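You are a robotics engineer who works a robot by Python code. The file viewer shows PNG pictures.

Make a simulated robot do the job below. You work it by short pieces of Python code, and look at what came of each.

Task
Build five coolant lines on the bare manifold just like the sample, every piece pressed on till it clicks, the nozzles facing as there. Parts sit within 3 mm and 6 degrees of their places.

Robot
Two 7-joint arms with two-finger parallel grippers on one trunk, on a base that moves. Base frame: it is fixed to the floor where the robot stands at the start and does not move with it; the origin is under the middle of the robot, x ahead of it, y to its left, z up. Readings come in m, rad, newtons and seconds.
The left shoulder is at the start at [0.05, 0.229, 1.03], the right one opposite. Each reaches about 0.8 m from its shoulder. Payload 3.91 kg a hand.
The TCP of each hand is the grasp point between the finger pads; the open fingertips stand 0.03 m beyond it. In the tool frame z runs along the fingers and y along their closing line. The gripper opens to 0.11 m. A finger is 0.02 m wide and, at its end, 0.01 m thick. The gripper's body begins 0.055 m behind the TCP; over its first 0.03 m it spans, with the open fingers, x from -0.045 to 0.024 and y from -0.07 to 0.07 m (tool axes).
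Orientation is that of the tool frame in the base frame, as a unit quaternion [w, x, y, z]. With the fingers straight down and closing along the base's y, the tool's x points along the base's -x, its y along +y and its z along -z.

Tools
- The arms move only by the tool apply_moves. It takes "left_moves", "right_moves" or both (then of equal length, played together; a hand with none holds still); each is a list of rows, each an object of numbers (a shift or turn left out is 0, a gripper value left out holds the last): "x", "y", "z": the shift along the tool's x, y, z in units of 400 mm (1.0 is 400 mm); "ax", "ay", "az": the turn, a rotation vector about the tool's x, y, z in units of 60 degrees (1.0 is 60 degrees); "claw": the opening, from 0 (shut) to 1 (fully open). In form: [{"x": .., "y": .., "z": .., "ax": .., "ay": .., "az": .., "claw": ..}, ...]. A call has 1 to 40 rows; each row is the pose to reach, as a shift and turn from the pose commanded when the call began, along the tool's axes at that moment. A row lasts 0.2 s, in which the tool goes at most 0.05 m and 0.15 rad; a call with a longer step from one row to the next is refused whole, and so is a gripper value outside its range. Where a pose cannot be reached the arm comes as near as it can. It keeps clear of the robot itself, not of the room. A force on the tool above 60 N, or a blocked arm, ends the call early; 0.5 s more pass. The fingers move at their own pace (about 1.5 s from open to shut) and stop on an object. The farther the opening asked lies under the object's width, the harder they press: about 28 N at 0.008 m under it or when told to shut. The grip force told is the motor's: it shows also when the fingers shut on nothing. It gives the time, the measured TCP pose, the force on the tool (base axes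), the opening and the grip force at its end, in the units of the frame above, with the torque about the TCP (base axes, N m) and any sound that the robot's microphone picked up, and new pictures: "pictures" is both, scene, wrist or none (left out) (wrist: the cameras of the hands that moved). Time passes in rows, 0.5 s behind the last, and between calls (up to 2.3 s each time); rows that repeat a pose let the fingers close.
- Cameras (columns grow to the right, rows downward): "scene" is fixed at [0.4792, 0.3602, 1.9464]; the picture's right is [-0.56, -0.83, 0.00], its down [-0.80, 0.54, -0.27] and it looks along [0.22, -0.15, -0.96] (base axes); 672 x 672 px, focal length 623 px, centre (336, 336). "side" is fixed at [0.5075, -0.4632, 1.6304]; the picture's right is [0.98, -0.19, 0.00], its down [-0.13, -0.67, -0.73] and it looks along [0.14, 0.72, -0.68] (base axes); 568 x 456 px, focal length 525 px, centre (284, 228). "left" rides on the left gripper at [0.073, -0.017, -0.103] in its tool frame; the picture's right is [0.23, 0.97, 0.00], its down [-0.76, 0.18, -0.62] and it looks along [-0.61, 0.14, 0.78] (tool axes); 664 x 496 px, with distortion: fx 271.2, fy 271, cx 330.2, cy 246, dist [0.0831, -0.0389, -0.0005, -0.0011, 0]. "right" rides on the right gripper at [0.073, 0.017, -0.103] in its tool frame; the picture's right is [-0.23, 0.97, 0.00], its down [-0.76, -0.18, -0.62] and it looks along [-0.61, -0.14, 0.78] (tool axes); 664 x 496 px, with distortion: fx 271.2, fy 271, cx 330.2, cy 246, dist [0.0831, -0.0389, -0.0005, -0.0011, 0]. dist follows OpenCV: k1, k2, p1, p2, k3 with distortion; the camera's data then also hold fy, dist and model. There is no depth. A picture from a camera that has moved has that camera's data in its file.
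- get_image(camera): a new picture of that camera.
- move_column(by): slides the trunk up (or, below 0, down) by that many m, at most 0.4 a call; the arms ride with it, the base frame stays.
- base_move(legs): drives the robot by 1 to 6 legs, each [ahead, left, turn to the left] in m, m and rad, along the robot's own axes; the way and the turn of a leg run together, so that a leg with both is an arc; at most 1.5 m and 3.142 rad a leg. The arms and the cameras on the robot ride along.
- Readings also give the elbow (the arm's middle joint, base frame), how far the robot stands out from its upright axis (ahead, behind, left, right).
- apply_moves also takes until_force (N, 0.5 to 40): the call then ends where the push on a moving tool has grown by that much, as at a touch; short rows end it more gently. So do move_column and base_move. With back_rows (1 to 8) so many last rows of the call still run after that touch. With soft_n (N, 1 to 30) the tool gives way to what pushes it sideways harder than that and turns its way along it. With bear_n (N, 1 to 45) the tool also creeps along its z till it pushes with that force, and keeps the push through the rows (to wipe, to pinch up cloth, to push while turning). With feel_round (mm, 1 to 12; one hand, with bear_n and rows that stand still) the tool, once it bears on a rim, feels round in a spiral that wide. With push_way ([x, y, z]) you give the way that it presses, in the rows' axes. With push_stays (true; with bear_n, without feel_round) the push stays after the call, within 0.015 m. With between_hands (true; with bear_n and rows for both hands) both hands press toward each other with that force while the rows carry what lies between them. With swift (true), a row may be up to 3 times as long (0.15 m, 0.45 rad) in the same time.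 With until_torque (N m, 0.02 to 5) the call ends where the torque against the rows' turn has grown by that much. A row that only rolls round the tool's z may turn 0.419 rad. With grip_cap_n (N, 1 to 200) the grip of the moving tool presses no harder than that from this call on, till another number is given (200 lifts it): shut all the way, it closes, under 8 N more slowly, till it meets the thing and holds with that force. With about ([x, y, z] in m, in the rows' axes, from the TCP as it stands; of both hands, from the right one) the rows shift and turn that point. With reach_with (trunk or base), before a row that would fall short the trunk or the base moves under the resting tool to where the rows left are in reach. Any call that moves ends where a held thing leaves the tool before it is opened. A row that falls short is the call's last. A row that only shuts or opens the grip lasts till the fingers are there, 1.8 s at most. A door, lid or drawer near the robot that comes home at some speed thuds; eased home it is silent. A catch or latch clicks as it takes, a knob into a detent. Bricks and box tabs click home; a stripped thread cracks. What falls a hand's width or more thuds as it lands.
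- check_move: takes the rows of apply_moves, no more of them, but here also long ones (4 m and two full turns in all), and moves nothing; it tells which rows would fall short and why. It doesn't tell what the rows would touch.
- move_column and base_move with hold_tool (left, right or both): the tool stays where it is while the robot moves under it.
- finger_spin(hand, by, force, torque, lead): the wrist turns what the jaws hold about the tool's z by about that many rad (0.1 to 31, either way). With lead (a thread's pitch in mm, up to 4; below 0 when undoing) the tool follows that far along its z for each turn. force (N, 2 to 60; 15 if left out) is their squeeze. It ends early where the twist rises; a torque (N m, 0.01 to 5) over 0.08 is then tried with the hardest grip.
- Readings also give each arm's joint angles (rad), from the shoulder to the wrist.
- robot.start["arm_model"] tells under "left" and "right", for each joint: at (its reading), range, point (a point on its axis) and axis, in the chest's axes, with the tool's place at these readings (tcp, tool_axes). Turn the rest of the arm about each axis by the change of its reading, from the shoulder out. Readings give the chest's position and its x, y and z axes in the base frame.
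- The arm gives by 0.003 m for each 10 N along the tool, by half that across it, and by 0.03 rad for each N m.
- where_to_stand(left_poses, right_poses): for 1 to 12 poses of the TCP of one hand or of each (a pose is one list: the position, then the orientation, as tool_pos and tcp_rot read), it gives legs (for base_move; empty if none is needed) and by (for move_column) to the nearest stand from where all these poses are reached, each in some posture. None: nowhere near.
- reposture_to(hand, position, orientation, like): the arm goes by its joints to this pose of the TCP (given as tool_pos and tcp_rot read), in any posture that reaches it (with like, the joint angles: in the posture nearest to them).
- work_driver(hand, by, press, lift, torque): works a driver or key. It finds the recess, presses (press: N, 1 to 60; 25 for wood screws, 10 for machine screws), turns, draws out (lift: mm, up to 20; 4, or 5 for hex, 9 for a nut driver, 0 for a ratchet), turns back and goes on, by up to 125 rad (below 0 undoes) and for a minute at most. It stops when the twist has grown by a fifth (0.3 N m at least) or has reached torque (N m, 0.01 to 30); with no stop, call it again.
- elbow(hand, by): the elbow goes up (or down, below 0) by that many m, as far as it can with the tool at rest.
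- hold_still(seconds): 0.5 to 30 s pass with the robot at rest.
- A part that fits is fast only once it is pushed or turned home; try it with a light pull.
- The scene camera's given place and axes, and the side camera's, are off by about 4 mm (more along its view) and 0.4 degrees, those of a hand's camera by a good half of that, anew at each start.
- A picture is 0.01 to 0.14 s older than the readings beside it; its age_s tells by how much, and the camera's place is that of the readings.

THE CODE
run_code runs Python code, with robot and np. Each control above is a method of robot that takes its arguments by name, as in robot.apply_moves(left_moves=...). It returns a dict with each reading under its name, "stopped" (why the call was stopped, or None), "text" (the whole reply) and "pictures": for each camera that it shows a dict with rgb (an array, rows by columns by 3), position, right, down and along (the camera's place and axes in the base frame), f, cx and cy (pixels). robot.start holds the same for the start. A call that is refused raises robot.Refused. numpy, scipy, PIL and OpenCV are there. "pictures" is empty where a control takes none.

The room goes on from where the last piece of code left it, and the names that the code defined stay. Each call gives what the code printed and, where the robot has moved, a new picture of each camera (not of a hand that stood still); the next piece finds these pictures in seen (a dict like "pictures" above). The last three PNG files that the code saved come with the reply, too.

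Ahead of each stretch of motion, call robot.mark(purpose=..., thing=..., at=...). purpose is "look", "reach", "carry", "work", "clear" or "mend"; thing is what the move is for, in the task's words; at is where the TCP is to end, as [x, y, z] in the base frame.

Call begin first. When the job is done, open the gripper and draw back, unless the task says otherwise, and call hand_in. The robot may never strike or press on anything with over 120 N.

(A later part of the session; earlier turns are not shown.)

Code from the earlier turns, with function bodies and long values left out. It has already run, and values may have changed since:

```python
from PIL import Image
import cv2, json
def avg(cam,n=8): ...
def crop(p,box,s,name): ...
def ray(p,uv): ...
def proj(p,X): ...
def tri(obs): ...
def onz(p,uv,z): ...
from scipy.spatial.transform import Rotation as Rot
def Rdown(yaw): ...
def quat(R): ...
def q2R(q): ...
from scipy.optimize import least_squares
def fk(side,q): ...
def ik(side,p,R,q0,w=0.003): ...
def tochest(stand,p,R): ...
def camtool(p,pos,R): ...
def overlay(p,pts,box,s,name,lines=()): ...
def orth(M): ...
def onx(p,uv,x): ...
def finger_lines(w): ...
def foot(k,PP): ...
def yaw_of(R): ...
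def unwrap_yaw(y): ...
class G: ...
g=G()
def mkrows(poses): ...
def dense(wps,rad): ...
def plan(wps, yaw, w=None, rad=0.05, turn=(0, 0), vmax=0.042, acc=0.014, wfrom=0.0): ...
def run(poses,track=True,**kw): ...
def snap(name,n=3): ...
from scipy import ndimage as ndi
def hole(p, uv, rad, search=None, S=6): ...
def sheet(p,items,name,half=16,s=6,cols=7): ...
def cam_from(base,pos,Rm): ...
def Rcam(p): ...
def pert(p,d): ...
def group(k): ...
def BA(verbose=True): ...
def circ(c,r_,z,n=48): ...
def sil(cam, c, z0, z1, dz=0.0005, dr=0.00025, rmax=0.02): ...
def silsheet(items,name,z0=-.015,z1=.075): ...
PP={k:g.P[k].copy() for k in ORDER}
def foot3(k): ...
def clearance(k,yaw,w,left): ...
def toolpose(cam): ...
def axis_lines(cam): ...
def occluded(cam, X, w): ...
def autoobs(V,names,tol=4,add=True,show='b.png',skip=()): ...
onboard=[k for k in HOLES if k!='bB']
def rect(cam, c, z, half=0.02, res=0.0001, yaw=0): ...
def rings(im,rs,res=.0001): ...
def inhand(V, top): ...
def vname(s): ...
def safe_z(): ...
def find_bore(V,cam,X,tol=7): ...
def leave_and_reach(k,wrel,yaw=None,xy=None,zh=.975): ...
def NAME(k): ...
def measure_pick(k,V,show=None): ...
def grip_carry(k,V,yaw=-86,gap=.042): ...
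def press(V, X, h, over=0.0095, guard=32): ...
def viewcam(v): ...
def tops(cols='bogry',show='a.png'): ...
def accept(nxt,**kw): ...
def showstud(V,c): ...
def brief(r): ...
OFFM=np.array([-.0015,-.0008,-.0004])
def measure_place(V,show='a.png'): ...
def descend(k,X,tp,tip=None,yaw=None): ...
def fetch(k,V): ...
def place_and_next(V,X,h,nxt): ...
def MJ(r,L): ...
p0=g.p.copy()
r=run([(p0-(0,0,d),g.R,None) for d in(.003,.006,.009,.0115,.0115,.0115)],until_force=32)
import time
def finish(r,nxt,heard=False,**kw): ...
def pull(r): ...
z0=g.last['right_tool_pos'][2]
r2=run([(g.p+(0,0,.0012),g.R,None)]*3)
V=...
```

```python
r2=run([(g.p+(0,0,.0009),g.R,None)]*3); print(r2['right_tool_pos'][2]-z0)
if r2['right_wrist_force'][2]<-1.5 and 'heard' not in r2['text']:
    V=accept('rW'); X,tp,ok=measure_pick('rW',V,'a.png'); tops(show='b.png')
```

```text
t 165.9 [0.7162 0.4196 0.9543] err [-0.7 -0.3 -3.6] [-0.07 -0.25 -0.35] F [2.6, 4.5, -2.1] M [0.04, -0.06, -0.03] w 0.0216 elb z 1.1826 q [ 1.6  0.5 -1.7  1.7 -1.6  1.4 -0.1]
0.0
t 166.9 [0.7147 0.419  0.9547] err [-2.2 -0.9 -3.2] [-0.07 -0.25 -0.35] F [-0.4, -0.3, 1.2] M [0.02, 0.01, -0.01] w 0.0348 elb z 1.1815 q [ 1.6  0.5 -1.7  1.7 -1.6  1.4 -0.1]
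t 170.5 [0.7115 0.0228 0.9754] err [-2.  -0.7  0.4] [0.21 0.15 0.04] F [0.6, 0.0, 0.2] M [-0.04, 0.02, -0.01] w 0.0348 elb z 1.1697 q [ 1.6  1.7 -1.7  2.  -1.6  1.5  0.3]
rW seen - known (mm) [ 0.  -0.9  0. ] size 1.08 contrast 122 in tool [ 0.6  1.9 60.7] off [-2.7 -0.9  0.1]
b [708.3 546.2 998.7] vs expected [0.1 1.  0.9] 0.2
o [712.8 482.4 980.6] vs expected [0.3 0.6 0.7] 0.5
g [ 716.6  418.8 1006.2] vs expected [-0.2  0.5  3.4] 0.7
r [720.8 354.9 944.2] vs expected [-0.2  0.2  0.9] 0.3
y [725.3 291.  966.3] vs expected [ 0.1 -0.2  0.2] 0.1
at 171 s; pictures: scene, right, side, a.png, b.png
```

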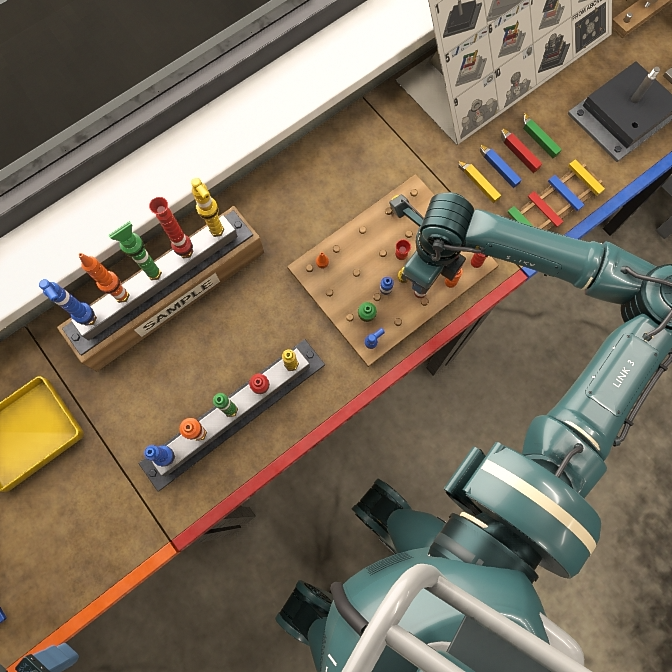

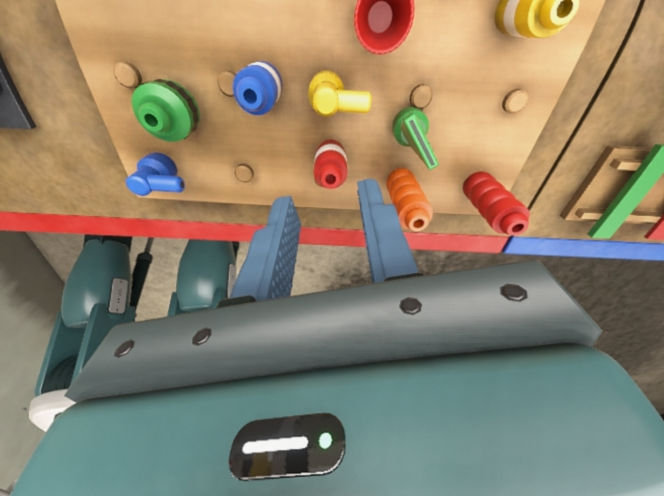

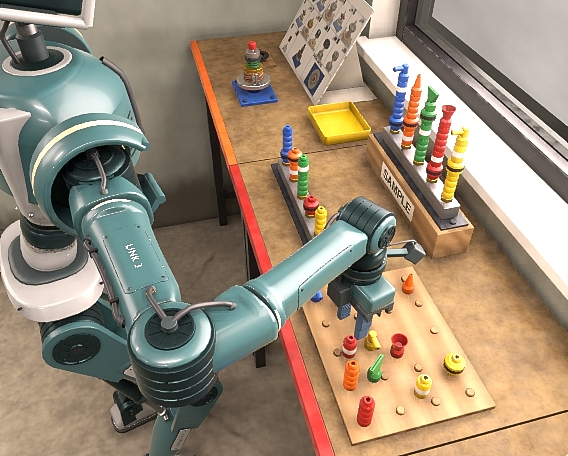

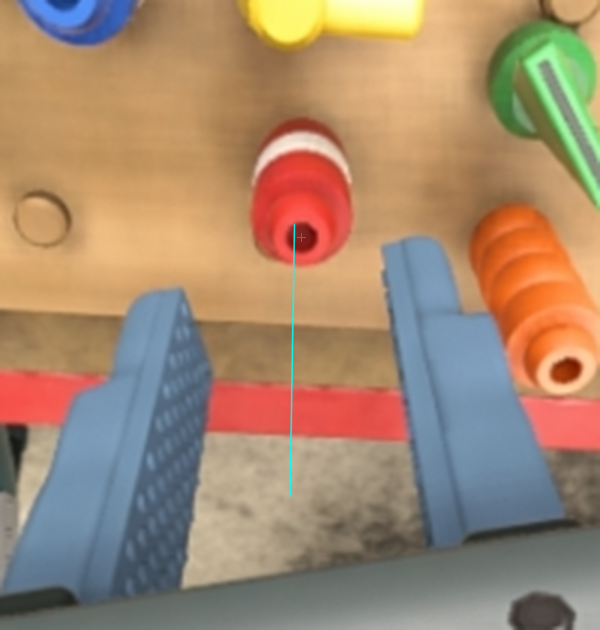

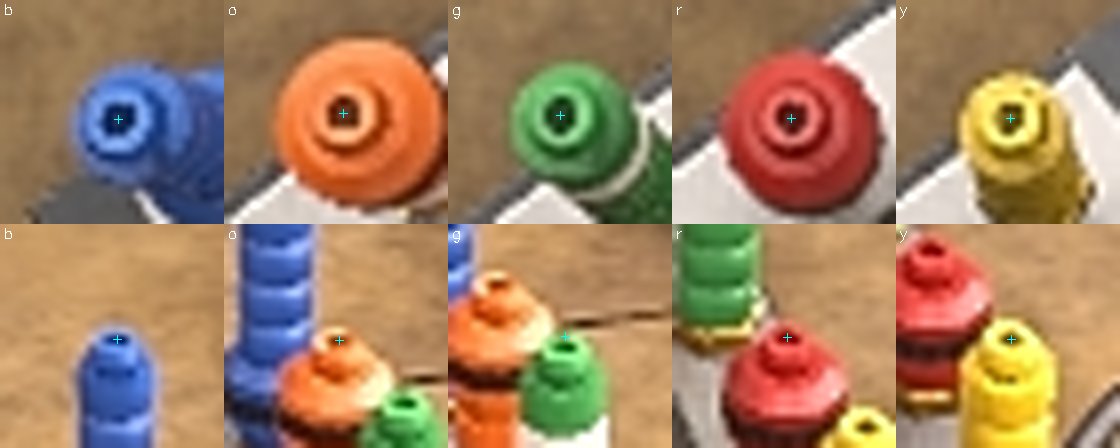

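```python
RES=.0007; GX=np.arange(.59,.93,RES); GY=np.arange(.19,.70,RES); XX,YY=np.meshgrid(GX,GY,indexing='ij')
g.ZT=.8605
mdir=(g.P['m1']-g.P['m5'])[:2]; mdir/=np.linalg.norm(mdir); mnor=np.array([mdir[1],-mdir[0]]); mc=g.P['m3'][:2]
AL=(XX-mc[0])*mdir[0]+(YY-mc[1])*mdir[1]; AC=(XX-mc[0])*mnor[0]+(YY-mc[1])*mnor[1]
GEO=(AC>-.10)&(AC<.205)&~((np.abs(AC)<.04)&(np.abs(AL)<.19))&(AL>-.205)&~((AL>.21)&(AC>.03))
HAND=np.zeros((496,664),np.uint8)
cv2.fillPoly(HAND,[np.array([(0,400),(60,385),(100,315),(215,290),(240,225),(270,185),(300,165),(385,165),(420,200),(445,258),(545,250),(612,330),(664,390),(664,496),(0,496)])],1)
def imgmask(v):
    f=cv2.GaussianBlur(v['rgb'].astype(np.float32),(0,0),.8)+1; a=f[...,1]/f[...,0]; b=f[...,2]/f[...,0]
    ok=(a>.72)&(a<.92)&(b>.40)&(b<.74)&(a-b>.14)&(f[...,0]>60)&(f[...,0]<252)&(HAND==0)
    ok[:2]=0; ok[:,:2]=0; ok[:,-2:]=0
    return cv2.erode(ok.astype(np.uint8),np.ones((7,7),np.uint8))
def tablemap(v,cam):
    uv=proj(cam,np.stack([XX.ravel(),YY.ravel(),np.full(XX.size,g.ZT)],1)).reshape(*XX.shape,2).astype(np.float32)-.5
    if 'mask' not in v: v['mask']=imgmask(v)
    dz=((np.stack([XX,YY,np.full(XX.shape,g.ZT)],-1)-cam['position'])@cam['along'])
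    dist=np.hypot(XX-cam['position'][0],YY-cam['position'][1])
    M=(cv2.remap(v['mask'],uv[...,0],uv[...,1],cv2.INTER_NEAREST)>0)&GEO&(dz>.1)&(dist<1.15*(cam['position'][2]-g.ZT))
    I=np.log(cv2.remap(v['rgb'].astype(np.float32).sum(2),uv[...,0],uv[...,1],cv2.INTER_CUBIC).clip(30,None)); Mf=M.astype(np.float32)
    bl=lambda s:cv2.GaussianBlur(I*Mf,(0,0),s)/np.maximum(cv2.GaussianBlur(Mf,(0,0),s),1e-3)
    return (bl(1.6)-bl(6))*Mf, cv2.erode(M.astype(np.uint8),np.ones((7,7),np.uint8))>0
MV=[v for v in g.views if v['tp'][1]>.25 and v['tp'][2]<1.2]
print([v['name'] for v in MV])
ims=[tablemap(v,viewcam(v)) for v in MV]
Ssum=sum(i*m for i,m in ims); Wsum=sum(m*1. for i,m in ims)
toim=lambda a:np.clip(128+a*2500,0,255).astype(np.uint8)[::-1,::-1]
Image.fromarray(np.concatenate([np.concatenate([toim(ims[0][0]*ims[0][1]),toim(ims[-6][0]*ims[-6][1])],1),np.concatenate([toim(ims[12][0]*ims[12][1]),toim(Ssum/np.maximum(Wsum,1))],1)],0)).save('a.png')
```

```text
['m1_hover', 'm1_near', 'm1_touch', 'm1_press', 'm1_pull', 'oW_over_4', 'oW_pressed_5', 'gL_over_9', 'gL_pressed_10', 'oW_regrip_11', 'oW_shut2_12', 'oW_clear_13', 'oW_pressed_14', 'rB_over_18', 'rB_pressed_19', 'yL_over_23', 'yL_pressed_24', 'bL_over_28', 'bL_pressed_29', 'oB_over_33', 'oB_pressed_34', 'gW_over_38', 'gW_pressed_39', 'gW_pressed_b_40', 'gW_clear_41', 'gW_pressed_c_42', 'gW_pressed_d_43', 'gW_pressed_e_44', 'gL_regrip_45', 'gL_pressed_b_46']
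at 171 s; pictures: a.png
```

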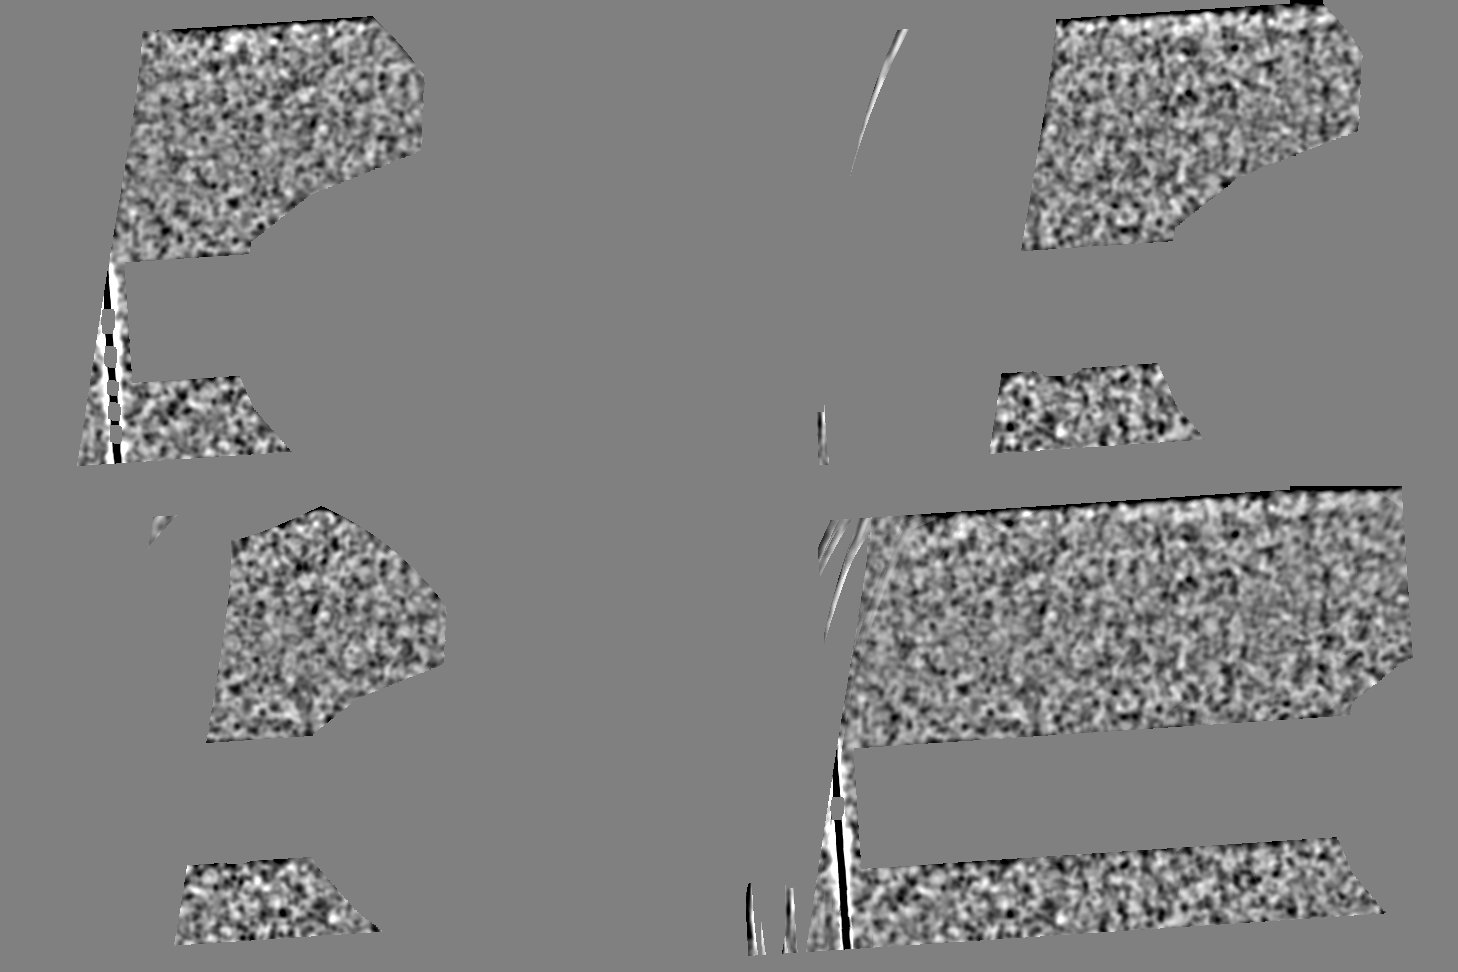

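```python
GEO=(AC>-.097)&(AC<.188)&~((np.abs(AC)<.042)&(np.abs(AL)<.19))&(AL>-.2)&(AL<.182)
def tablemap(v,cam):
    Xg=np.stack([XX,YY,np.full(XX.shape,g.ZT)],-1)
    uv=proj(cam,Xg.reshape(-1,3)).reshape(*XX.shape,2).astype(np.float32)-.5
    if 'mask' not in v: v['mask']=imgmask(v)
    Dd=Xg-cam['position']; dz=Dd@cam['along']; rn=np.hypot(Dd@cam['right'],Dd@cam['down'])/np.maximum(dz,1e-3)
    dist=np.hypot(XX-cam['position'][0],YY-cam['position'][1])
    M=(cv2.remap(v['mask'],uv[...,0],uv[...,1],cv2.INTER_NEAREST)>0)&GEO&(rn<1.35)&(dist<1.15*(cam['position'][2]-g.ZT))
    I=np.log(cv2.remap(v['rgb'].astype(np.float32).sum(2),uv[...,0],uv[...,1],cv2.INTER_CUBIC).clip(30,None)); Mf=M.astype(np.float32)
    bl=lambda s:cv2.GaussianBlur(I*Mf,(0,0),s)/np.maximum(cv2.GaussianBlur(Mf,(0,0),s),1e-3)
    return (bl(1.6)-bl(5))*Mf, cv2.erode(M.astype(np.uint8),np.ones((9,9),np.uint8))>0
HP=15
PATCH=[(i,j) for i in range(HP+4,len(GX)-HP-4,22) for j in range(HP+4,len(GY)-HP-4,22) if GEO[i-HP:i+HP+1,j-HP:j+HP+1].mean()>.9]
def patchobs(v,cam,REF,RM):
    I,M=tablemap(v,cam); out=[]; gx,gy=np.gradient(REF); I=I.astype(np.float32)
    for n,(i,j) in enumerate(PATCH):
        sl=np.s_[i-HP:i+HP+1,j-HP:j+HP+1]; m=M[sl]&RM[sl]
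        if m.mean()<.8: continue
        A=np.stack([gx[sl][m],gy[sl][m],REF[sl][m],np.ones(m.sum())],1); Ai=np.linalg.pinv(A); d=np.zeros(2)
        for it in range(7):
            w=cv2.getRectSubPix(I,(2*HP+1,2*HP+1),(float(j+d[1]),float(i+d[0])))[m]; c=Ai@w
            if c[2]<.15: break
            d-=np.clip(c[:2]/max(c[2],.5),-1.5,1.5)
        if c[2]<.15 or np.abs(d).max()>6 or np.corrcoef(w,REF[sl][m])[0,1]<.8: continue
        out.append((n,proj(cam,[GX[i]+d[0]*RES,GY[j]+d[1]*RES,g.ZT])[0]))
    return out
def vidx(v):
    t=v['name'].split('_')[-1]; return int(t) if t.isdigit() else 0
TOPS={'bB':(0,29),'oW':(14,34),'gL':(10,39),'rB':(19,999),'yL':(24,999),'bL':(29,999),'oB':(34,999)}
z1=g.P['m1'][2]-.009
TZ={'bB':z1+.0413,'oW':z1+.0462,'gL':z1+.0642,'rB':z1+.0413,'yL':z1+.0642}; TZ['bL']=TZ['bB']+.0547; TZ['oB']=TZ['oW']+.0318
g.TOP={k:np.r_[g.port[k[0]][:2],z] for k,z in TZ.items()}
def holeobs(v,cam):
    out=[]; tp,_=toolpose(cam)
    for k,(a,b) in TOPS.items():
        if not a<vidx(v)<b: continue
        X=g.TOP[k]; dy=X[1]-tp[1]
        if not(dy>.03 or(abs(dy)<.01 and 'over' in v['name'])): continue
        Dd=X-cam['position']
        if np.hypot(Dd@cam['right'],Dd@cam['down'])>1.2*(Dd@cam['along']): continue
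        uv=proj(cam,X)[0]
        if uv[1]<22: continue
        try: Y,c,rr,con=find_bore(v,cam,X,5)
        except Exception: continue
        if abs(rr-1.05)<.1 and con>40:
            # the blob's centroid is that of the projected circle, not the projected centre
            e=proj(cam,circ(X,.0034,X[2],40)).astype(np.float32); mo=cv2.moments(e); out.append((k,c-(np.array([mo['m10'],mo['m01']])/mo['m00']-uv)))
    return out
from scipy.sparse import lil_matrix
def tableBA(MV,iters=3):
    for v in MV: v.setdefault('fix',viewcam(v))
    for it in range(iters):
        ims=[tablemap(v,v['fix']) for v in MV]; W=sum(m*1. for i,m in ims); g.REF=sum(i*m for i,m in ims)/np.maximum(W,1); g.RM=W>0
        po=[patchobs(v,v['fix'],g.REF,g.RM) for v in MV]; ho=[holeobs(v,v['fix']) for v in MV]
        pn=sorted({n for o in po for n,_ in o}); pi={n:i for i,n in enumerate(pn)}; hn=sorted({k for o in ho for k,_ in o}); hi={k:i for i,k in enumerate(hn)}
        pri=[viewcam(v) for v in MV]; nv=len(MV)
        def tod(a,b): Rm=Rcam(a); return np.r_[Rm.T@(b['position']-a['position']),Rot.from_matrix(Rm.T@Rcam(b)).as_rotvec()]
        x0=np.r_[np.ravel([tod(p,v['fix']) for p,v in zip(pri,MV)]),np.ravel([(GX[PATCH[n][0]],GY[PATCH[n][1]]) for n in pn]),np.ravel([g.TOP[k] for k in hn]),g.ZT]
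        o1=6*nv; o2=o1+2*len(pn); H0_=np.array([np.r_[g.port[k[0]][:2],TZ[k]] for k in hn])
        def f(x,sp=None):
            r=[]; row=0; Pp=np.c_[x[o1:o2].reshape(-1,2),np.full(len(pn),x[-1])]; Hh=x[o2:-1].reshape(-1,3)
            for a in range(nv):
                cam=pert(pri[a],x[6*a:6*a+6]); ids=[pi[n] for n,_ in po[a]]; hs=[hi[k] for k,_ in ho[a]]
                e=(proj(cam,np.r_[Pp[ids],Hh[hs]])-np.array([u for _,u in po[a]+ho[a]])).ravel()/.15
                r+=[e,x[6*a:6*a+6]/np.r_[[.0006]*3,[.0016]*3]]
                if sp is not None:
                    sp[row:row+len(e)+6,6*a:6*a+6]=1; sp[row:row+2*len(ids),-1]=1
                    for q,i in enumerate(ids): sp[row+2*q:row+2*q+2,o1+2*i:o1+2*i+2]=1
                    for q,i in enumerate(hs): sp[row+2*(len(ids)+q):row+2*(len(ids)+q)+2,o2+3*i:o2+3*i+3]=1
                    row+=len(e)+6
            r.append((Hh-H0_).ravel()/.003)
            if sp is not None:
                for q in range(Hh.size): sp[row+q,o2+q]=1
            return np.concatenate(r)
        sp=lil_matrix((len(f(x0)),len(x0))); f(x0,sp)
        from scipy.optimize._numdiff import approx_derivative,group_columns
        sp=sp.tocsr(); grp=group_columns(sp); x=x0.copy()
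        for gn in range(4):
            r=f(x); J=approx_derivative(f,x,method='2-point',abs_step=1e-7,sparsity=(sp,grp),f0=r).toarray(); w=1/np.sqrt(1+(r/2)**2)
            Hm=J.T@(J*w[:,None]); x=x-np.linalg.solve(Hm,J.T@(r*w))
        r=f(x); g.ZT=x[-1]; sd=np.sqrt(np.diag(np.linalg.inv(Hm)))
        for a,v in enumerate(MV): v['fix']=pert(pri[a],x[6*a:6*a+6]); v['dfix']=x[6*a:6*a+6]
        for k in hn: g.TOP[k]=x[o2:-1].reshape(-1,3)[hi[k]]
        print('it',it,'rms px',(np.sqrt(np.mean(r**2))*.15).round(3),'ZT',round(g.ZT,4),'patches',[len(o) for o in po][:30:4])
    for k in hn: print(k,(g.TOP[k]*1000).round(2),'sd',(sd[o2:-1].reshape(-1,3)[hi[k]]*1000).round(2),sum(kk==k for o in ho for kk,_ in o),'z - nominal',round((g.TOP[k][2]-TZ[k])*1000,2))
    ims=[tablemap(v,v['fix']) for v in MV]; W=sum(m*1. for i,m in ims); g.REF=sum(i*m for i,m in ims)/np.maximum(W,1); g.RM=W>0
t0=time.time(); tableBA(MV); print(time.time()-t0)
for v in MV:
    tp,tR=toolpose(v['fix']); print('%-18s'%v['name'],(tp*1000).round(2),'vs cmd',((tp-v['cmd_p'])*1000).round(2),'vs read',((tp-v['tp'])*1000).round(1),'tilt',np.degrees(Rot.from_matrix(tR@v['cmd_R'].T).as_rotvec()).round(2))
```

```text
it 0 rms px 0.089 ZT 0.8603 patches [86, 66, 80, 73, 61, 88, 107, 81]
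it 1 rms px 0.087 ZT 0.8603 patches [86, 66, 81, 73, 62, 87, 108, 81]
it 2 rms px 0.087 ZT 0.8603 patches [86, 66, 81, 73, 62, 87, 108, 81]
bB [708.14 545.72 944.2 ] sd [0.14 0.13 0.45] 7 z - nominal 0.98
bL [ 708.68  546.   1000.91] sd [0.28 0.21 1.39] 2 z - nominal 2.99
gL [716.67 418.08 966.84] sd [0.15 0.21 0.42] 3 z - nominal 0.73
oB [712.8  482.16 981.56] sd [0.15 0.15 0.63] 9 z - nominal 1.65
oW [712.34 481.63 948.17] sd [0.27 1.14 2.77] 1 z - nominal 0.06
rB [721.07 354.36 944.6 ] sd [0.3  0.32 1.87] 2 z - nominal 1.39
46.869651079177856
m1_hover           [708.81 546.22 992.6 ] vs cmd [ 0.46 -0.05 -0.58] vs read [ 0.2 -0.5  0.5] tilt [-0.07  0.02 -0.19]
m1_near            [707.41 543.84 952.97] vs cmd [ 0.14 -0.86  0.88] vs read [0.4 0.3 1.1] tilt [-0.1   0.06 -0.26]
m1_touch           [707.28 544.24 946.75] vs cmd [ 0.02 -0.46 -5.33] vs read [-0.6 -0.1  0.5] tilt [ 0.35 -0.25 -0.27]
m1_press           [707.85 545.11 940.84] vs cmd [ 0.58  0.41 -5.21] vs read [-0.3  0.5  0. ] tilt [ 0.13 -0.29 -0.27]
m1_pull            [707.89 545.11 940.87] vs cmd [  0.62   0.4  -11.18] vs read [-0.3  0.5  0.1] tilt [ 0.2  -0.22 -0.25]
oW_over_4          [710.98 480.58 988.59] vs cmd [-1.04 -1.27 -1.45] vs read [ 0.2 -0.7 -0. ] tilt [ 0.03 -0.01 -0.05]
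oW_pressed_5       [712.15 480.89 940.17] vs cmd [-1.16 -0.96  8.55] vs read [-0.6 -0.4  0.6] tilt [-0.01 -0.03 -0.01]
gL_over_9          [ 715.89  417.92 1000.79] vs cmd [-1.27 -0.82 -1.2 ] vs read [-0.8 -0.5 -0.2] tilt [-0.03  0.02 -0.1 ]
gL_pressed_10      [716.5  417.87 950.53] vs cmd [-1.12 -0.73  8.62] vs read [-0.7 -1.4  0.6] tilt [ 0.03 -0.04 -0.12]
oW_regrip_11       [711.47 481.28 940.17] vs cmd [-1.63 -1.12 -0.73] vs read [-0.1 -0.4  0.2] tilt [ 0.01 -0.04 -0.12]
oW_shut2_12        [712.24 480.57 940.36] vs cmd [-1.36 -1.83 -0.54] vs read [ 0.2 -0.2  0.8] tilt [ 0.05 -0.04 -0.13]
oW_clear_13        [713.05 480.17 955.98] vs cmd [-0.55 -2.23 -1.42] vs read [0.4 1.5 0.1] tilt [ 0.06 -0.03 -0.14]
oW_pressed_14      [712.18 480.92 939.16] vs cmd [-1.42 -1.48 11.16] vs read [-0.5 -0.1  0.4] tilt [ 0.13 -0.18 -0.12]
rB_over_18         [718.6  353.81 992.15] vs cmd [-2.8  -1.44  0.56] vs read [-0.1  0.1 -0.3] tilt [ 0.14 -0.11 -0.18]
rB_pressed_19      [720.82 353.34 940.44] vs cmd [-2.53 -1.25  9.94] vs read [-0.9 -0.2 -0.8] tilt [ 0.07 -0.03 -0.19]
yL_over_23         [ 725.06  290.28 1002.62] vs cmd [-1.68 -1.77 -0.6 ] vs read [-0.8 -0.4  0.3] tilt [ 0.07  0.11 -0.25]
yL_pressed_24      [725.04 289.54 951.75] vs cmd [-1.34 -1.59  8.4 ] vs read [-0.5 -0.9  0.3] tilt [ 0.03 -0.07 -0.25]
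bL_over_28         [ 709.48  545.74 1034.88] vs cmd [-0.3  -0.29 -0.43] vs read [ 1.1  0.2 -0.4] tilt [-0.06 -0.23  0.01]
bL_pressed_29      [707.71 543.49 982.58] vs cmd [-0.45 -0.63  7.54] vs read [0.3 0.8 0.1] tilt [ 0.19 -0.33  0.04]
oB_over_33         [ 712.71  480.77 1028.14] vs cmd [-1.31 -1.77 -0.27] vs read [-0.5  0.2  0.1] tilt [ 0.12 -0.14 -0.17]
oB_pressed_34      [711.95 482.25 976.32] vs cmd [-1.42 -1.75  8.5 ] vs read [ 0.1 -0.8  0.1] tilt [ 0.19 -0.16 -0.16]
gW_over_38         [ 718.1   418.41 1046.98] vs cmd [-0.16 -0.64 -0.  ] vs read [-0.1 -0.5 -1. ] tilt [-0.1  -0.14 -0.31]
gW_pressed_39      [715.47 418.49 994.24] vs cmd [-0.97 -1.24  8.45] vs read [ 0.3 -0.5  0.1] tilt [ 0.16 -0.45 -0.34]
gW_pressed_b_40    [715.67 418.56 994.35] vs cmd [-0.78 -1.17 -1.75] vs read [ 0.3 -0.4  0.2] tilt [ 0.04 -0.21 -0.31]
gW_clear_41        [ 715.23  417.9  1010.94] vs cmd [-1.21 -1.83 -1.46] vs read [-1.3 -0.4  1.4] tilt [-0.1  -0.13 -0.29]
gW_pressed_c_42    [715.88 418.69 995.69] vs cmd [-0.56 -1.04 -0.71] vs read [-0.  -0.7 -0.7] tilt [-0.05 -0.16 -0.31]
gW_pressed_d_43    [715.7  418.88 994.12] vs cmd [-0.74 -0.85 16.62] vs read [ 0.4 -0.5 -0.1] tilt [ 0.09 -0.64 -0.35]
gW_pressed_e_44    [715.85 418.49 996.44] vs cmd [-0.6  -1.25 -0.46] vs read [-0.1 -0.5 -0.6] tilt [ 0.13 -0.33 -0.28]
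gL_regrip_45       [716.63 419.26 954.81] vs cmd [-0.31 -0.67 -0.79] vs read [ 0.  -0.3  0.8] tilt [-0.01 -0.22 -0.32]
gL_pressed_b_46    [716.33 419.54 953.72] vs cmd [-0.61 -0.39  9.62] vs read [ 0.1 -0.2 -0.6] tilt [ 0.09 -0.39 -0.33]
at 171 s; pictures: none, as the robot has not moved
```

```python
def bore_ray(v,cam,Xg):
    Y,c,rr,con=find_bore(v,cam,Xg,7); X=Y
    e=proj(cam,circ(X,.0034,X[2],40)).astype(np.float32); mo=cv2.moments(e); c=c-(np.array([mo['m10'],mo['m01']])/mo['m00']-proj(cam,X)[0])
    return c,rr,con
A=np.array([[0,1],[1,1],[2,1],[3,1]],float); Y=np.array([g.TOP['bB'][:2],g.TOP['oB'][:2],g.TOP['gL'][:2],g.TOP['rB'][:2]]); co=np.linalg.lstsq(A,Y,rcond=None)[0]
AX={c:co[0]*i+co[1] for i,c in enumerate('bogry')}; print({c:(a*1000).round(2) for c,a in AX.items()},np.linalg.norm(co[0]),np.degrees(np.arctan2(co[0][0],-co[0][1])))
VW={v['name']:v for v in g.views}
for n,k in [('m1_press','bB'),('m1_pull','bB'),('oW_pressed_5','oW'),('oW_pressed_14','oW'),('gL_pressed_10','gL'),('rB_pressed_19','rB'),('yL_pressed_24','yL'),('bL_pressed_29','bL'),('oB_pressed_34','oB'),('gW_pressed_39','gW')]:
    v=VW[n]; cam=v['fix']; zn=TZ.get(k,TZ['gL']+.0367); c,rr,con=bore_ray(v,cam,np.r_[AX[k[0]],zn]); o,d=ray(cam,c)
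    t=((AX[k[0]]-o[:2])@d[:2])/(d[:2]@d[:2]); Xh=o+t*d
    print('%-15s'%n,'z on axis',round(Xh[2]*1000,2),'- nominal',round((Xh[2]-zn)*1000,2),'side miss',((Xh[:2]-AX[k[0]])*1000).round(2),'size',round(rr,3))
```

```text
{'b': array([708.27, 545.8 ]), 'o': array([712.54, 481.98]), 'g': array([716.8 , 418.17]), 'r': array([721.07, 354.35]), 'y': array([725.34, 290.54])} 0.06395838109785575 3.82547962560233
m1_press        z on axis 944.22 - nominal 1.0 side miss [-0.15  0.03] size 1.03
m1_pull         z on axis 944.24 - nominal 1.03 side miss [-0.12  0.02] size 1.028
oW_pressed_5    z on axis 948.99 - nominal 0.87 side miss [-0.25  0.05] size 1.048
oW_pressed_14   z on axis 948.99 - nominal 0.87 side miss [-0.16  0.03] size 1.048
gL_pressed_10   z on axis 966.82 - nominal 0.71 side miss [-0.05  0.01] size 1.041
rB_pressed_19   z on axis 944.07 - nominal 0.85 side miss [-0.12  0.02] size 1.037
yL_pressed_24   z on axis 966.1 - nominal -0.01 side miss [ 1.03 -0.17] size 1.219
bL_pressed_29   z on axis 998.21 - nominal 0.3 side miss [-0.48  0.08] size 1.032
oB_pressed_34   z on axis 980.45 - nominal 0.53 side miss [-0.34  0.06] size 1.032
gW_pressed_39   z on axis 1003.42 - nominal 0.6 side miss [-1.02  0.17] size 1.032
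at 171 s; pictures: none, as the robot has not moved
```

```python
Z0=.90275; SD=.010; FULL={'B':.0413,'W':.0462,'L':.0641}
g.port={c:np.r_[AX[c]-(.00012,0),Z0+SD] for c in AX}
SEQ={'b':'BLW','o':'WBL','g':'LWB','r':'BWL','y':'LBW'}
def seatz(k):  # height of the bottom of piece k when it is home
    i=3 if k[1]=='N' else SEQ[k[0]].index(k[1]); return Z0+sum(FULL[t]-SD for t in SEQ[k[0]][:i])
g.height={c:max(seatz(k)+FULL[k[1]] for k in g.done if k[0]==c) for c in 'bogry'}; print(g.height)
def edge_ray(v,bot,hx=0.,r0=.0105):
    # front lower edge of the held piece, along the line through the tool's axis
    ct=dict(g.CT); xs=np.arange(hx+r0-.005,hx+r0+.005,.00005); cam=g.CT['position']; u=cam[:2]/np.linalg.norm(cam[:2]); n=np.array([-u[1],u[0]]); prof=0
    for s_ in np.linspace(-.003,.003,7):
        P=np.c_[(xs-s_**2/(2*r0))[:,None]*u+s_*n+np.array([0,.00013]),np.full(len(xs),bot)]
        uv=proj(ct,P).astype(np.float32)-.5
        prof=prof+cv2.remap(v['rgb'].astype(np.float32),uv[None,:,0],uv[None,:,1],cv2.INTER_CUBIC)[0]/7
    ch=prof/prof.sum(1,keepdims=True); gr=np.linalg.norm(ndi.gaussian_filter1d(ch,6,axis=0,order=1),axis=1); gr[:35]=0; gr[-35:]=0; j=np.argmax(gr)
    fg=prof[j-30:j-20].mean(0); bg=prof[j+20:j+30].mean(0); t=(prof-fg)@(bg-fg)/((bg-fg)@(bg-fg))
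    xe=xs[j-20]+.00005*np.clip(1-t[j-20:j+20],0,1).sum()
    return np.r_[xe*u+[0,.00013],bot],np.linalg.norm(bg-fg)
def edge_x(E,bot):   # distance of that edge from the tool's axis, toward the camera, if it lies at depth bot
    o=g.CT['position']; P=o+(E-o)*(bot-o[2])/(E[2]-o[2]); u=o[:2]/np.linalg.norm(o[:2]); return (P[:2]-[0,.00013])@u
names=[v['name'] for v in g.views]; U=g.CT['position'][:2]/np.linalg.norm(g.CT['position'][:2])
for n,k in [('m1_pull','bB'),('rB_pressed_19','rB'),('oB_pressed_34','oB'),('oW_pressed_5','oW'),('gW_pressed_39','gW'),('gL_pressed_10','gL'),('yL_pressed_24','yL'),('bL_pressed_29','bL')]:
    v=VW[n]; tp,tR=toolpose(v['fix']); b=tR.T@(np.r_[g.port[k[0]][:2],seatz(k)]-tp)
    vs=[w for w in g.views if w['name'].startswith(k+'_shut')][0]; vo=VW['m1_hover'] if k=='bB' else [w for w in g.views if w['name'].startswith(k+'_over')][0]
    out=[]
    for w in(vs,vo):
        E,con=edge_ray(w,b[2],b[0]); out+=[round((edge_x(E,b[2])-(b[:2]-[0,.00013])@U)*1000,2),int(con)]
    hh=inhand(vs,b[2]-FULL[k[1]])[0]
    print(k,'bottom in tool',(b*1000).round(2),'bore',(hh*1000).round(2),'edge radius shut/over',out,'by bore',round((edge_x(edge_ray(vs,b[2],b[0])[0],b[2])-hh[0]*U[0])*1000,2))
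```

```text
{'b': 0.9981500000000001, 'o': 0.9802500000000001, 'g': 1.00305, 'r': 0.9440500000000001, 'y': 0.9668500000000001}
bB bottom in tool [ 0.56  0.15 38.12] bore [ 0.57  0.32 -3.18] edge radius shut/over [np.float64(10.22), 70, np.float64(7.99), 70] by bore 10.22
rB bottom in tool [ 0.95  0.18 37.69] bore [ 1.01  0.16 -3.61] edge radius shut/over [np.float64(8.03), 66, np.float64(9.72), 281] by bore 7.99
oB bottom in tool [-0.41  0.34 37.37] bore [-0.29  0.15 -3.93] edge radius shut/over [np.float64(7.75), 108, np.float64(9.53), 280] by bore 7.69
oW bottom in tool [ 1.08  0.32 37.42] bore [ 1.09  0.13 -8.78] edge radius shut/over [np.float64(9.65), 52, np.float64(9.6), 189] by bore 9.7
gW bottom in tool [-0.49  0.89 37.4 ] bore [-0.26  0.47 -8.8 ] edge radius shut/over [np.float64(9.45), 57, np.float64(9.42), 256] by bore 9.42
gL bottom in tool [ 0.26  0.17 47.78] bore [  0.31   0.2  -16.32] edge radius shut/over [np.float64(9.89), 82, np.float64(9.84), 197] by bore 9.86
yL bottom in tool [ 0.96  0.18 49.  ] bore [  1.11   0.34 -15.1 ] edge radius shut/over [np.float64(9.69), 45, np.float64(9.48), 60] by bore 9.55
bL bottom in tool [ 2.13  0.31 48.54] bore [  2.39   0.8  -15.56] edge radius shut/over [np.float64(9.75), 85, np.float64(12.35), 149] by bore 9.55
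at 171 s; pictures: none, as the robot has not moved
```

```python
ZB=.8688
for k in onboard: PP[k][2]=ZB+FULL[k[1]]
def localize(v):
    pri=viewcam(v); cam=pri; d=np.zeros(6)
    for it in range(2):
        po=patchobs(v,cam,g.REF,g.RM); P=np.array([(GX[PATCH[n][0]],GY[PATCH[n][1]],g.ZT) for n,_ in po]); uv=np.array([u for _,u in po])
        if len(po)<15: print('few patches',len(po)); v['fix']=pri; return pri
        s=least_squares(lambda d:np.r_[(proj(pert(pri,d),P)-uv).ravel()/.15,d/np.r_[[.0012]*3,[.003]*3]],d,x_scale=.001,loss='soft_l1',f_scale=2); d=s.x; cam=pert(pri,d)
    v['fix']=cam; v['q']=(len(po),round(float(np.sqrt(np.mean(s.fun**2))*.15),3)); return cam
def held_bottom(bot):
    # middle of the held piece's lower face in the tool frame, if that lies at depth bot
    k=g.hold['k']; n=g.hold['n']; xs=[]
    if k[1]!='N':
        hs=[inhand(w,bot-FULL[k[1]]) for w in(g.Vshut,g.Vover)]; hh=min(hs,key=lambda a:abs(a[2]-1.048))
        if abs(hh[2]-1.048)<.05: xs.append(hh[0][0]+n[0]*FULL[k[1]])
    x0=xs[0] if xs else g.hold.get('x0',0.)
    for w in(g.Vshut,g.Vover):
        E,con=edge_ray(w,bot,x0); x=(edge_x(E,bot)-.0096)/U[0]
        if abs(x-x0)<(.0006 if k[1]!='N' else .0015): xs.append(x)
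    g.xs=np.round(np.array(xs)*1000,2)
    return np.array([np.mean(xs) if xs else x0,.00018,bot])
def tilt_of(tR):   # rotation vector (xy) by which the held piece leans
    a=tR@g.hold['n']; return np.cross([0,0,-1.],a)
def grip_carry(k,V,yaw=-86,gap=.040):
    tp,tR=toolpose(viewcam(V)); n=tR.T@np.array([0,0,-1.]); n[1]=0
    g.hold=dict(k=k,top=tp[2]-PP[k][2],bot=tp[2]-ZB,n=n/np.linalg.norm(n),x0=(tR.T@(PP[k]-tp))[0],yaw_pick=unwrap_yaw(yaw_of(tR)))
    run([(g.p,g.R,0.0)]); g.Vshut=snap(vname(k+'_shut')); w=g.last['right_grip_width']
    if not .017<w<.034: print('bad grip',w); return None
    hb=held_bottom0(); m=g.port[k[0]]; hov=np.r_[m[:2]-(Rdown(yaw)@hb)[:2],g.height[k[0]]+gap+g.hold['bot']]
    robot.mark(purpose="carry",thing=NAME(k)+" to its line on the manifold",at=(hov-(0,0,gap+SD)).round(4).tolist())
    hov=hov-OFFM
    passed=[h for c,h in g.height.items() if g.port[c][1]<m[1]+.01]
    zs=max(max(passed)+.022,.957)+g.hold['bot']; z2=max(zs+.012,hov[2]+.018); z1=max(zs+.02,z2-.03)
    ps=plan([np.r_[g.p[:2],z1],np.r_[hov[:2],z2],hov],yaw,rad=[(z1-(.938+g.hold['bot']),.07),(.04,.018)],turn=(.938+g.hold['bot']-g.p[2],.015))
    run(ps); g.Vover=snap(vname(k+'_over')); return g.Vover
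def held_bottom0(): g.Vover=g.Vshut; return held_bottom(g.hold['bot'])
OFFM=np.array([-.0011,-.0011,-.0005])
def measure_place(V,show='a.png'):
    k=g.hold['k']; c=k[0]; cam=localize(V); X0=np.r_[g.port[c][:2],g.height[c]]
    X,uv,rr,con=find_bore(V,cam,X0,6); tp,tR=toolpose(cam); hb=held_bottom(g.hold['bot']); e=tp+tR@hb-X0
    print('ball seen - known',((X-X0)*1000).round(2),'size',round(rr,2),'fit',V.get('q'),'| in hand',g.xs,'| off centre',(e*1000).round(2),'lean',np.degrees(tilt_of(tR))[:2].round(2),'vs cmd',((tp-g.p)*1000).round(2))
    ok=np.linalg.norm(X-X0)<.0012 and abs(rr-1.05)<.13 and con>25
    if show: overlay(cam,[X],(260,120,400,290),5,show,axis_lines(cam))
    return X0,hb,ok
def seat_check():
    k=g.hold['k']; V=snap(vname(k+'_seated')); tp,tR=toolpose(localize(V)); F=g.last['right_wrist_force']
    bot=tp[2]-seatz(k); touch=F[2]>1.5
    hb=held_bottom(bot if touch else min(bot,g.hold['bot'])); e=(tp+tR@hb)[:2]-g.port[k[0]][:2]; t=tilt_of(tR)
    print('  seat: depth in hand',round(bot*1000,2),'expected',round(g.hold['bot']*1000,2),'x',g.xs,'OFF CENTRE',(e*1000).round(2),'lean',np.degrees(t)[:2].round(2),'vs cmd',((tp-g.p)*1000).round(2),V.get('q'))
    g.Vseat=V; return e,t,bot,tp
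def set_down(V,yaw_fix=0.):
    k=g.hold['k']; tp,tR=toolpose(V['fix']); hb=held_bottom(g.hold['bot']); t=tilt_of(tR)*.7+np.radians([0,0,-yaw_fix])
    dR=Rot.from_rotvec(-t).as_matrix(); tgt=np.r_[g.port[k[0]][:2],seatz(k)]; want=tgt-dR@tR@hb
    off=tp-g.p; off=.7*off+.3*OFFM; pc=want-off; pc[2]=want[2]+.0006-.0017
    robot.mark(purpose="work",thing="press the "+NAME(k)+" on till it clicks",at=want.round(4).tolist())
    H=g.p[2]-pc[2]; poses=[]; fr=[.1,.3,.52,.70,.82,.91,.97,1,1]
    for i,f in enumerate(fr):
        s=min(1,(i+1)/3); poses.append((np.r_[g.p[:2]+(pc-g.p)[:2]*s,g.p[2]-H*f],Rot.from_rotvec(-t*s).as_matrix()@g.R,None))
    r=run(poses); return seat_check()
def recentre(e,t=np.zeros(3),gain=1.,dz=0.):
    dR=Rot.from_rotvec(-t).as_matrix(); b=np.array([0,0,-g.hold['bot']])
    run([(g.p-np.r_[e*gain,-dz]-(dR@b-b),dR@g.R,None)]*2); return seat_check()
def push(F=17.5):
    f0=max(g.last['right_wrist_force'][2],0); d=(F-f0)/2100; p0=g.p.copy(); k=g.hold['k']
    r=run([(p0-(0,0,d*f),g.R,None) for f in(.3,.55,.75,.9,1,1,1)],until_force=30); L=r['right_tool_pos'][2]-Z0-.005
    print('  moment at the manifold joint',MJ(r,L)); return r
def fetch(k,V):
    X,tp,ok=measure_pick(k,V)
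    if not ok: print('CHECK PICK'); return V,False
    V=descend(k,X,tp); X,tp,ok=measure_pick(k,V)
    if not ok: print('CHECK AT'); return V,False
    V=grip_carry(k,V); X,h,ok=measure_place(V); print('ok',ok); return V,ok
V,ok=fetch('rW',V)
if ok: e,t,bot,tp=set_down(V)
```

```text
rW seen - known (mm) [ 0.3 -0.9  0. ] size 1.08 contrast 122 in tool [ 0.9  1.9 60.1] off [-2.7 -0.9  0.1]
t 171.9 [0.7123 0.0216 0.9066] err [-2.3 -0.6 -1.8] [0.09 0.13 0.15] F [1.0, 0.6, 0.3] M [0.03, 0.01, 0.0] w 0.0348 elb z 1.1726 q [ 1.5  1.6 -1.8  1.9 -1.7  1.3  0.3]
rW seen - known (mm) [-0.4 -0.2  0. ] size 1.08 contrast 78 in tool [-0.3 -0.2 -8. ] off [-2.8 -0.4 -1.4]
t 172.7 [0.7128 0.0204 0.9081] err [-1.8 -1.8 -0.3] [0.09 0.13 0.15] F [1.2, -0.5, 0.4] M [-0.05, 0.01, 0.03] w 0.0216 elb z 1.1733 q [ 1.5  1.6 -1.8  1.9 -1.7  1.3  0.3]
t 176.1 [0.7205 0.3528 1.0217] err [-1.4 -2.3 -1.1] [ 0.01 -0.32 -0.27] F [-0.2, -0.2, 0.3] M [0.03, -0.01, 0.0] w 0.0216 elb z 1.1929 q [ 1.6  0.7 -1.5  1.8 -1.5  1.6 -0.2]
ball seen - known [0.03 0.05 0.  ] size 1.03 fit (100, 0.083) | in hand [0.4  0.32 0.  ] | off centre [-0.29 -0.78 40.27] lean [ 0.04 -0.26] vs cmd [-1.57 -1.8  -0.23]
ok True
t 178.0 [0.7195 0.3551 0.9713] err [-2.7 -0.6  0.1] [ 0.19 -0.18 -0.19] F [0.4, 0.5, 6.6] M [-0.03, -0.02, 0.0] w 0.0216 elb z 1.1762 q [ 1.6  0.7 -1.6  1.8 -1.6  1.5 -0.2]
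  >> heard: snap
  seat: depth in hand 38.75 expected 38.21 x [-0.02  0.05 -0.26] OFF CENTRE [0.01 0.28] lean [ 0.14 -0.07] vs cmd [-1.44 -1.08  1.65] (92, 0.096)
at 178 s; pictures: scene, right, side, a.png
```

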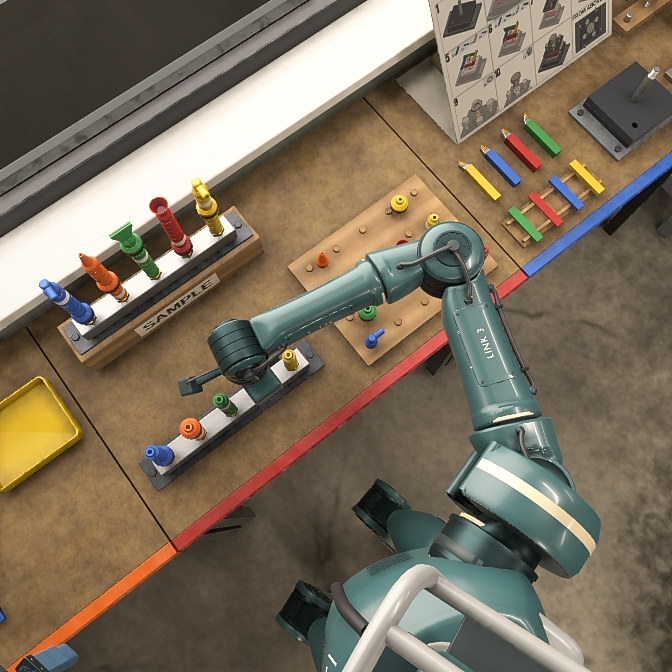

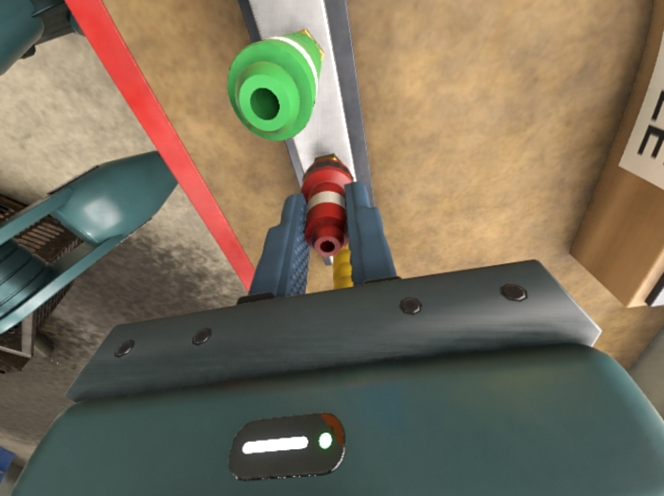

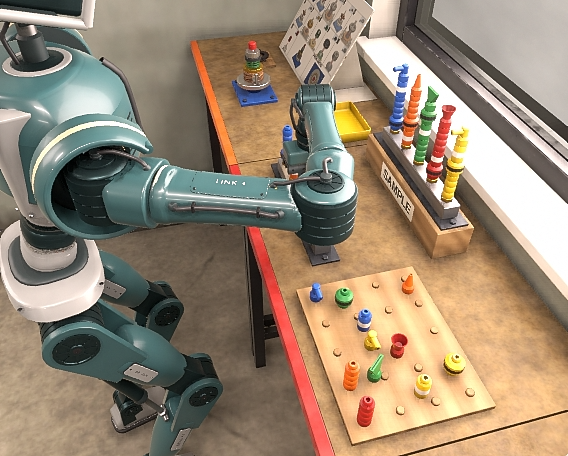

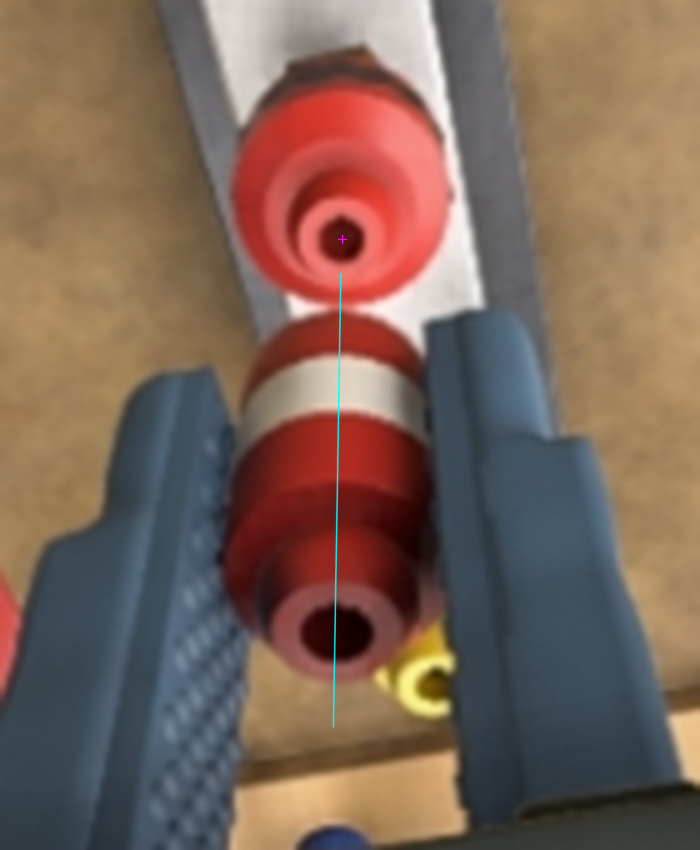

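```python
def pull(r):
    k=g.hold['k']; z0=r['right_tool_pos'][2]; Vp=snap(vname(k+'_pressed'),2); zt=toolpose(localize(Vp))[0][2]
    up=.5*(r['right_wrist_force'][2]/2050+.0016)+.5*(zt-g.p[2]+.0024)
    robot.mark(purpose="work",thing="light pull on the "+NAME(k),at=(np.array(r['right_tool_pos'])+(0,0,.002)).round(4).tolist())
    p0=g.p.copy()
    r2=run([(p0+(0,0,d),g.R,None) for d in(up*.6,up,up,up)])
    for i in range(3):
        if r2['right_wrist_force'][2]>-1.5 and 'heard' not in r2['text'] and r2['right_tool_pos'][2]-z0<.0015:
            r2=run([(g.p+(0,0,min(.0011,(r2['right_wrist_force'][2]+3.7)/3800)),g.R,None)]*3)
    Vq=snap(vname(k+'_pressed_pull'),2); g.rise=toolpose(localize(Vq))[0][2]-zt; g.Vpull=Vq
    print('rise',round(g.rise*1000,2),'pull',r2['right_wrist_force'][2]); return r2
def finish(r,nxt,heard=False,**kw):
    if not heard and('snap' not in r['text'] or 'pop' in r['text'] or r['stopped']): print('NO CLEAN SNAP'); return None
    n0=len(g.log); r2=pull(r)
    if any('heard' in l[2]['text'] for l in g.log[n0:]) or g.rise>.0008 or r2['right_wrist_force'][2]>-1.5: print('PULL UNCLEAR'); return None
    n0=len(g.log); Vn=accept(nxt,**kw)
    if any('heard' in l[2]['text'] or l[2]['stopped'] for l in g.log[n0:]): print('SOUND OR STOP'); g.Vn=Vn; return None
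    return Vn
def set_down(V,yaw_fix=0.,above=.0025):
    k=g.hold['k']; tp,tR=toolpose(V['fix']); hb=held_bottom(g.hold['bot']); t=tilt_of(tR)*.7+np.radians([0,0,-yaw_fix])
    dR=Rot.from_rotvec(-t).as_matrix(); tgt=np.r_[g.port[k[0]][:2],seatz(k)]; want=tgt-dR@tR@hb
    off=tp-g.p; off=.7*off+.3*OFFM; pc=want-off; pc[2]=want[2]+.0005+above
    robot.mark(purpose="work",thing="press the "+NAME(k)+" on till it clicks",at=want.round(4).tolist())
    H=g.p[2]-pc[2]; poses=[]; fr=[.1,.3,.54,.73,.87,.96,1]
    for i,f in enumerate(fr):
        s=min(1,(i+1)/3); poses.append((np.r_[g.p[:2]+(pc-g.p)[:2]*s,g.p[2]-H*f],Rot.from_rotvec(-t*s).as_matrix()@g.R,None))
    r=run(poses); return seat_check()
def push(e=np.zeros(2),over=.005):
    k=g.hold['k']; tp,_=toolpose(g.Vseat['fix']); gap=tp[2]-g.hold['bot']-seatz(k); p0=g.p.copy(); d=gap+over
    ds=list(np.arange(.0015,d,.0015))+[d]*3
    r=run([(p0-np.r_[e,z],g.R,None) for z in ds],until_force=25); L=r['right_tool_pos'][2]-Z0-.005
    print('  moment at the manifold joint',MJ(r,L)); return r
V=finish(g.last,'yB')
if V is not None:
    V,ok=fetch('yB',V)
    if ok: e,t,bot,tp=set_down(V)
```

```text
t 178.9 [0.7197 0.355  0.9713] err [-2.5 -0.7 -4.3] [ 0.27 -0.09 -0.19] F [-0.3, 4.3, -4.7] M [0.07, -0.09, -0.01] w 0.0214 elb z 1.1726 q [ 1.6  0.7 -1.6  1.8 -1.6  1.5 -0.2]
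rise 0.04 pull -4.7
t 179.9 [0.7194 0.3547 0.9713] err [-2.8 -1.  -4.3] [ 0.27 -0.09 -0.19] F [-0.8, -0.5, -0.4] M [-0.04, 0.01, 0.01] w 0.0356 elb z 1.1726 q [ 1.6  0.7 -1.6  1.8 -1.6  1.5 -0.2]
t 183.5 [ 0.8709 -0.0418  0.9737] err [-0.6 -0.5 -1.3] [ 0.    0.   -0.23] F [0.2, -0.1, 0.7] M [-0.03, 0.02, -0.01] w 0.0455 elb z 1.1732 q [ 1.5  1.2 -1.5  1.1 -1.6  1.5 -1.2]
yB seen - known (mm) [0.5 0.4 0. ] size 1.05 contrast 114 in tool [ 0.3 -0.5 64.1] off [-0.7 -1.4 -0.8]
t 184.9 [ 0.8705 -0.0442  0.9048] err [-1.  -3.2 -2.8] [ 0.16 -0.01 -0.14] F [0.1, -0.9, 0.8] M [-0.01, 0.02, -0.01] w 0.0455 elb z 1.1495 q [ 1.4  1.2 -1.6  1.1 -1.5  1.4 -1.2]
yB seen - known (mm) [0.7 0.6 0. ] size 1.06 contrast 103 in tool [ 2.1  0.3 -4.3] off [-1.6 -3.2 -1.8]
t 185.7 [ 0.8704 -0.0443  0.9049] err [-1.1 -3.3 -2.7] [ 0.16 -0.01 -0.14] F [-0.1, 0.3, 0.1] M [0.0, 0.02, -0.03] w 0.0303 elb z 1.1521 q [ 1.4  1.2 -1.6  1.1 -1.5  1.4 -1.2]
t 188.9 [0.7246 0.2879 1.0422] err [-1.7 -1.5 -2.1] [ 0.32  0.17 -0.35] F [-0.6, 0.2, -0.3] M [0.04, 0.01, 0.06] w 0.0303 elb z 1.1968 q [ 1.7  0.9 -1.5  1.9 -1.5  1.7 -0.3]
ball seen - known [0.17 0.01 0.  ] size 1.04 fit (71, 0.086) | in hand [2.07] | off centre [-0.81 -1.02 38.34] lean [0.13 0.15] vs cmd [-1.83 -2.13 -2.17]
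ok True
t 190.5 [0.7257 0.29   0.9962] err [-1.1 -0.2 -0.6] [ 0.02 -0.14 -0.35] F [-0.5, 0.7, -0.6] M [0.01, -0.01, 0.01] w 0.0303 elb z 1.1796 q [ 1.6  0.9 -1.6  1.9 -1.6  1.6 -0.3]
  seat: depth in hand 39.08 expected 36.99 x [2.07] OFF CENTRE [ 0.42 -0.29] lean [-0.17 -0.17] vs cmd [-1.33 -1.98 -0.9 ] (69, 0.097)
at 191 s; pictures: scene, right, side, a.png
```

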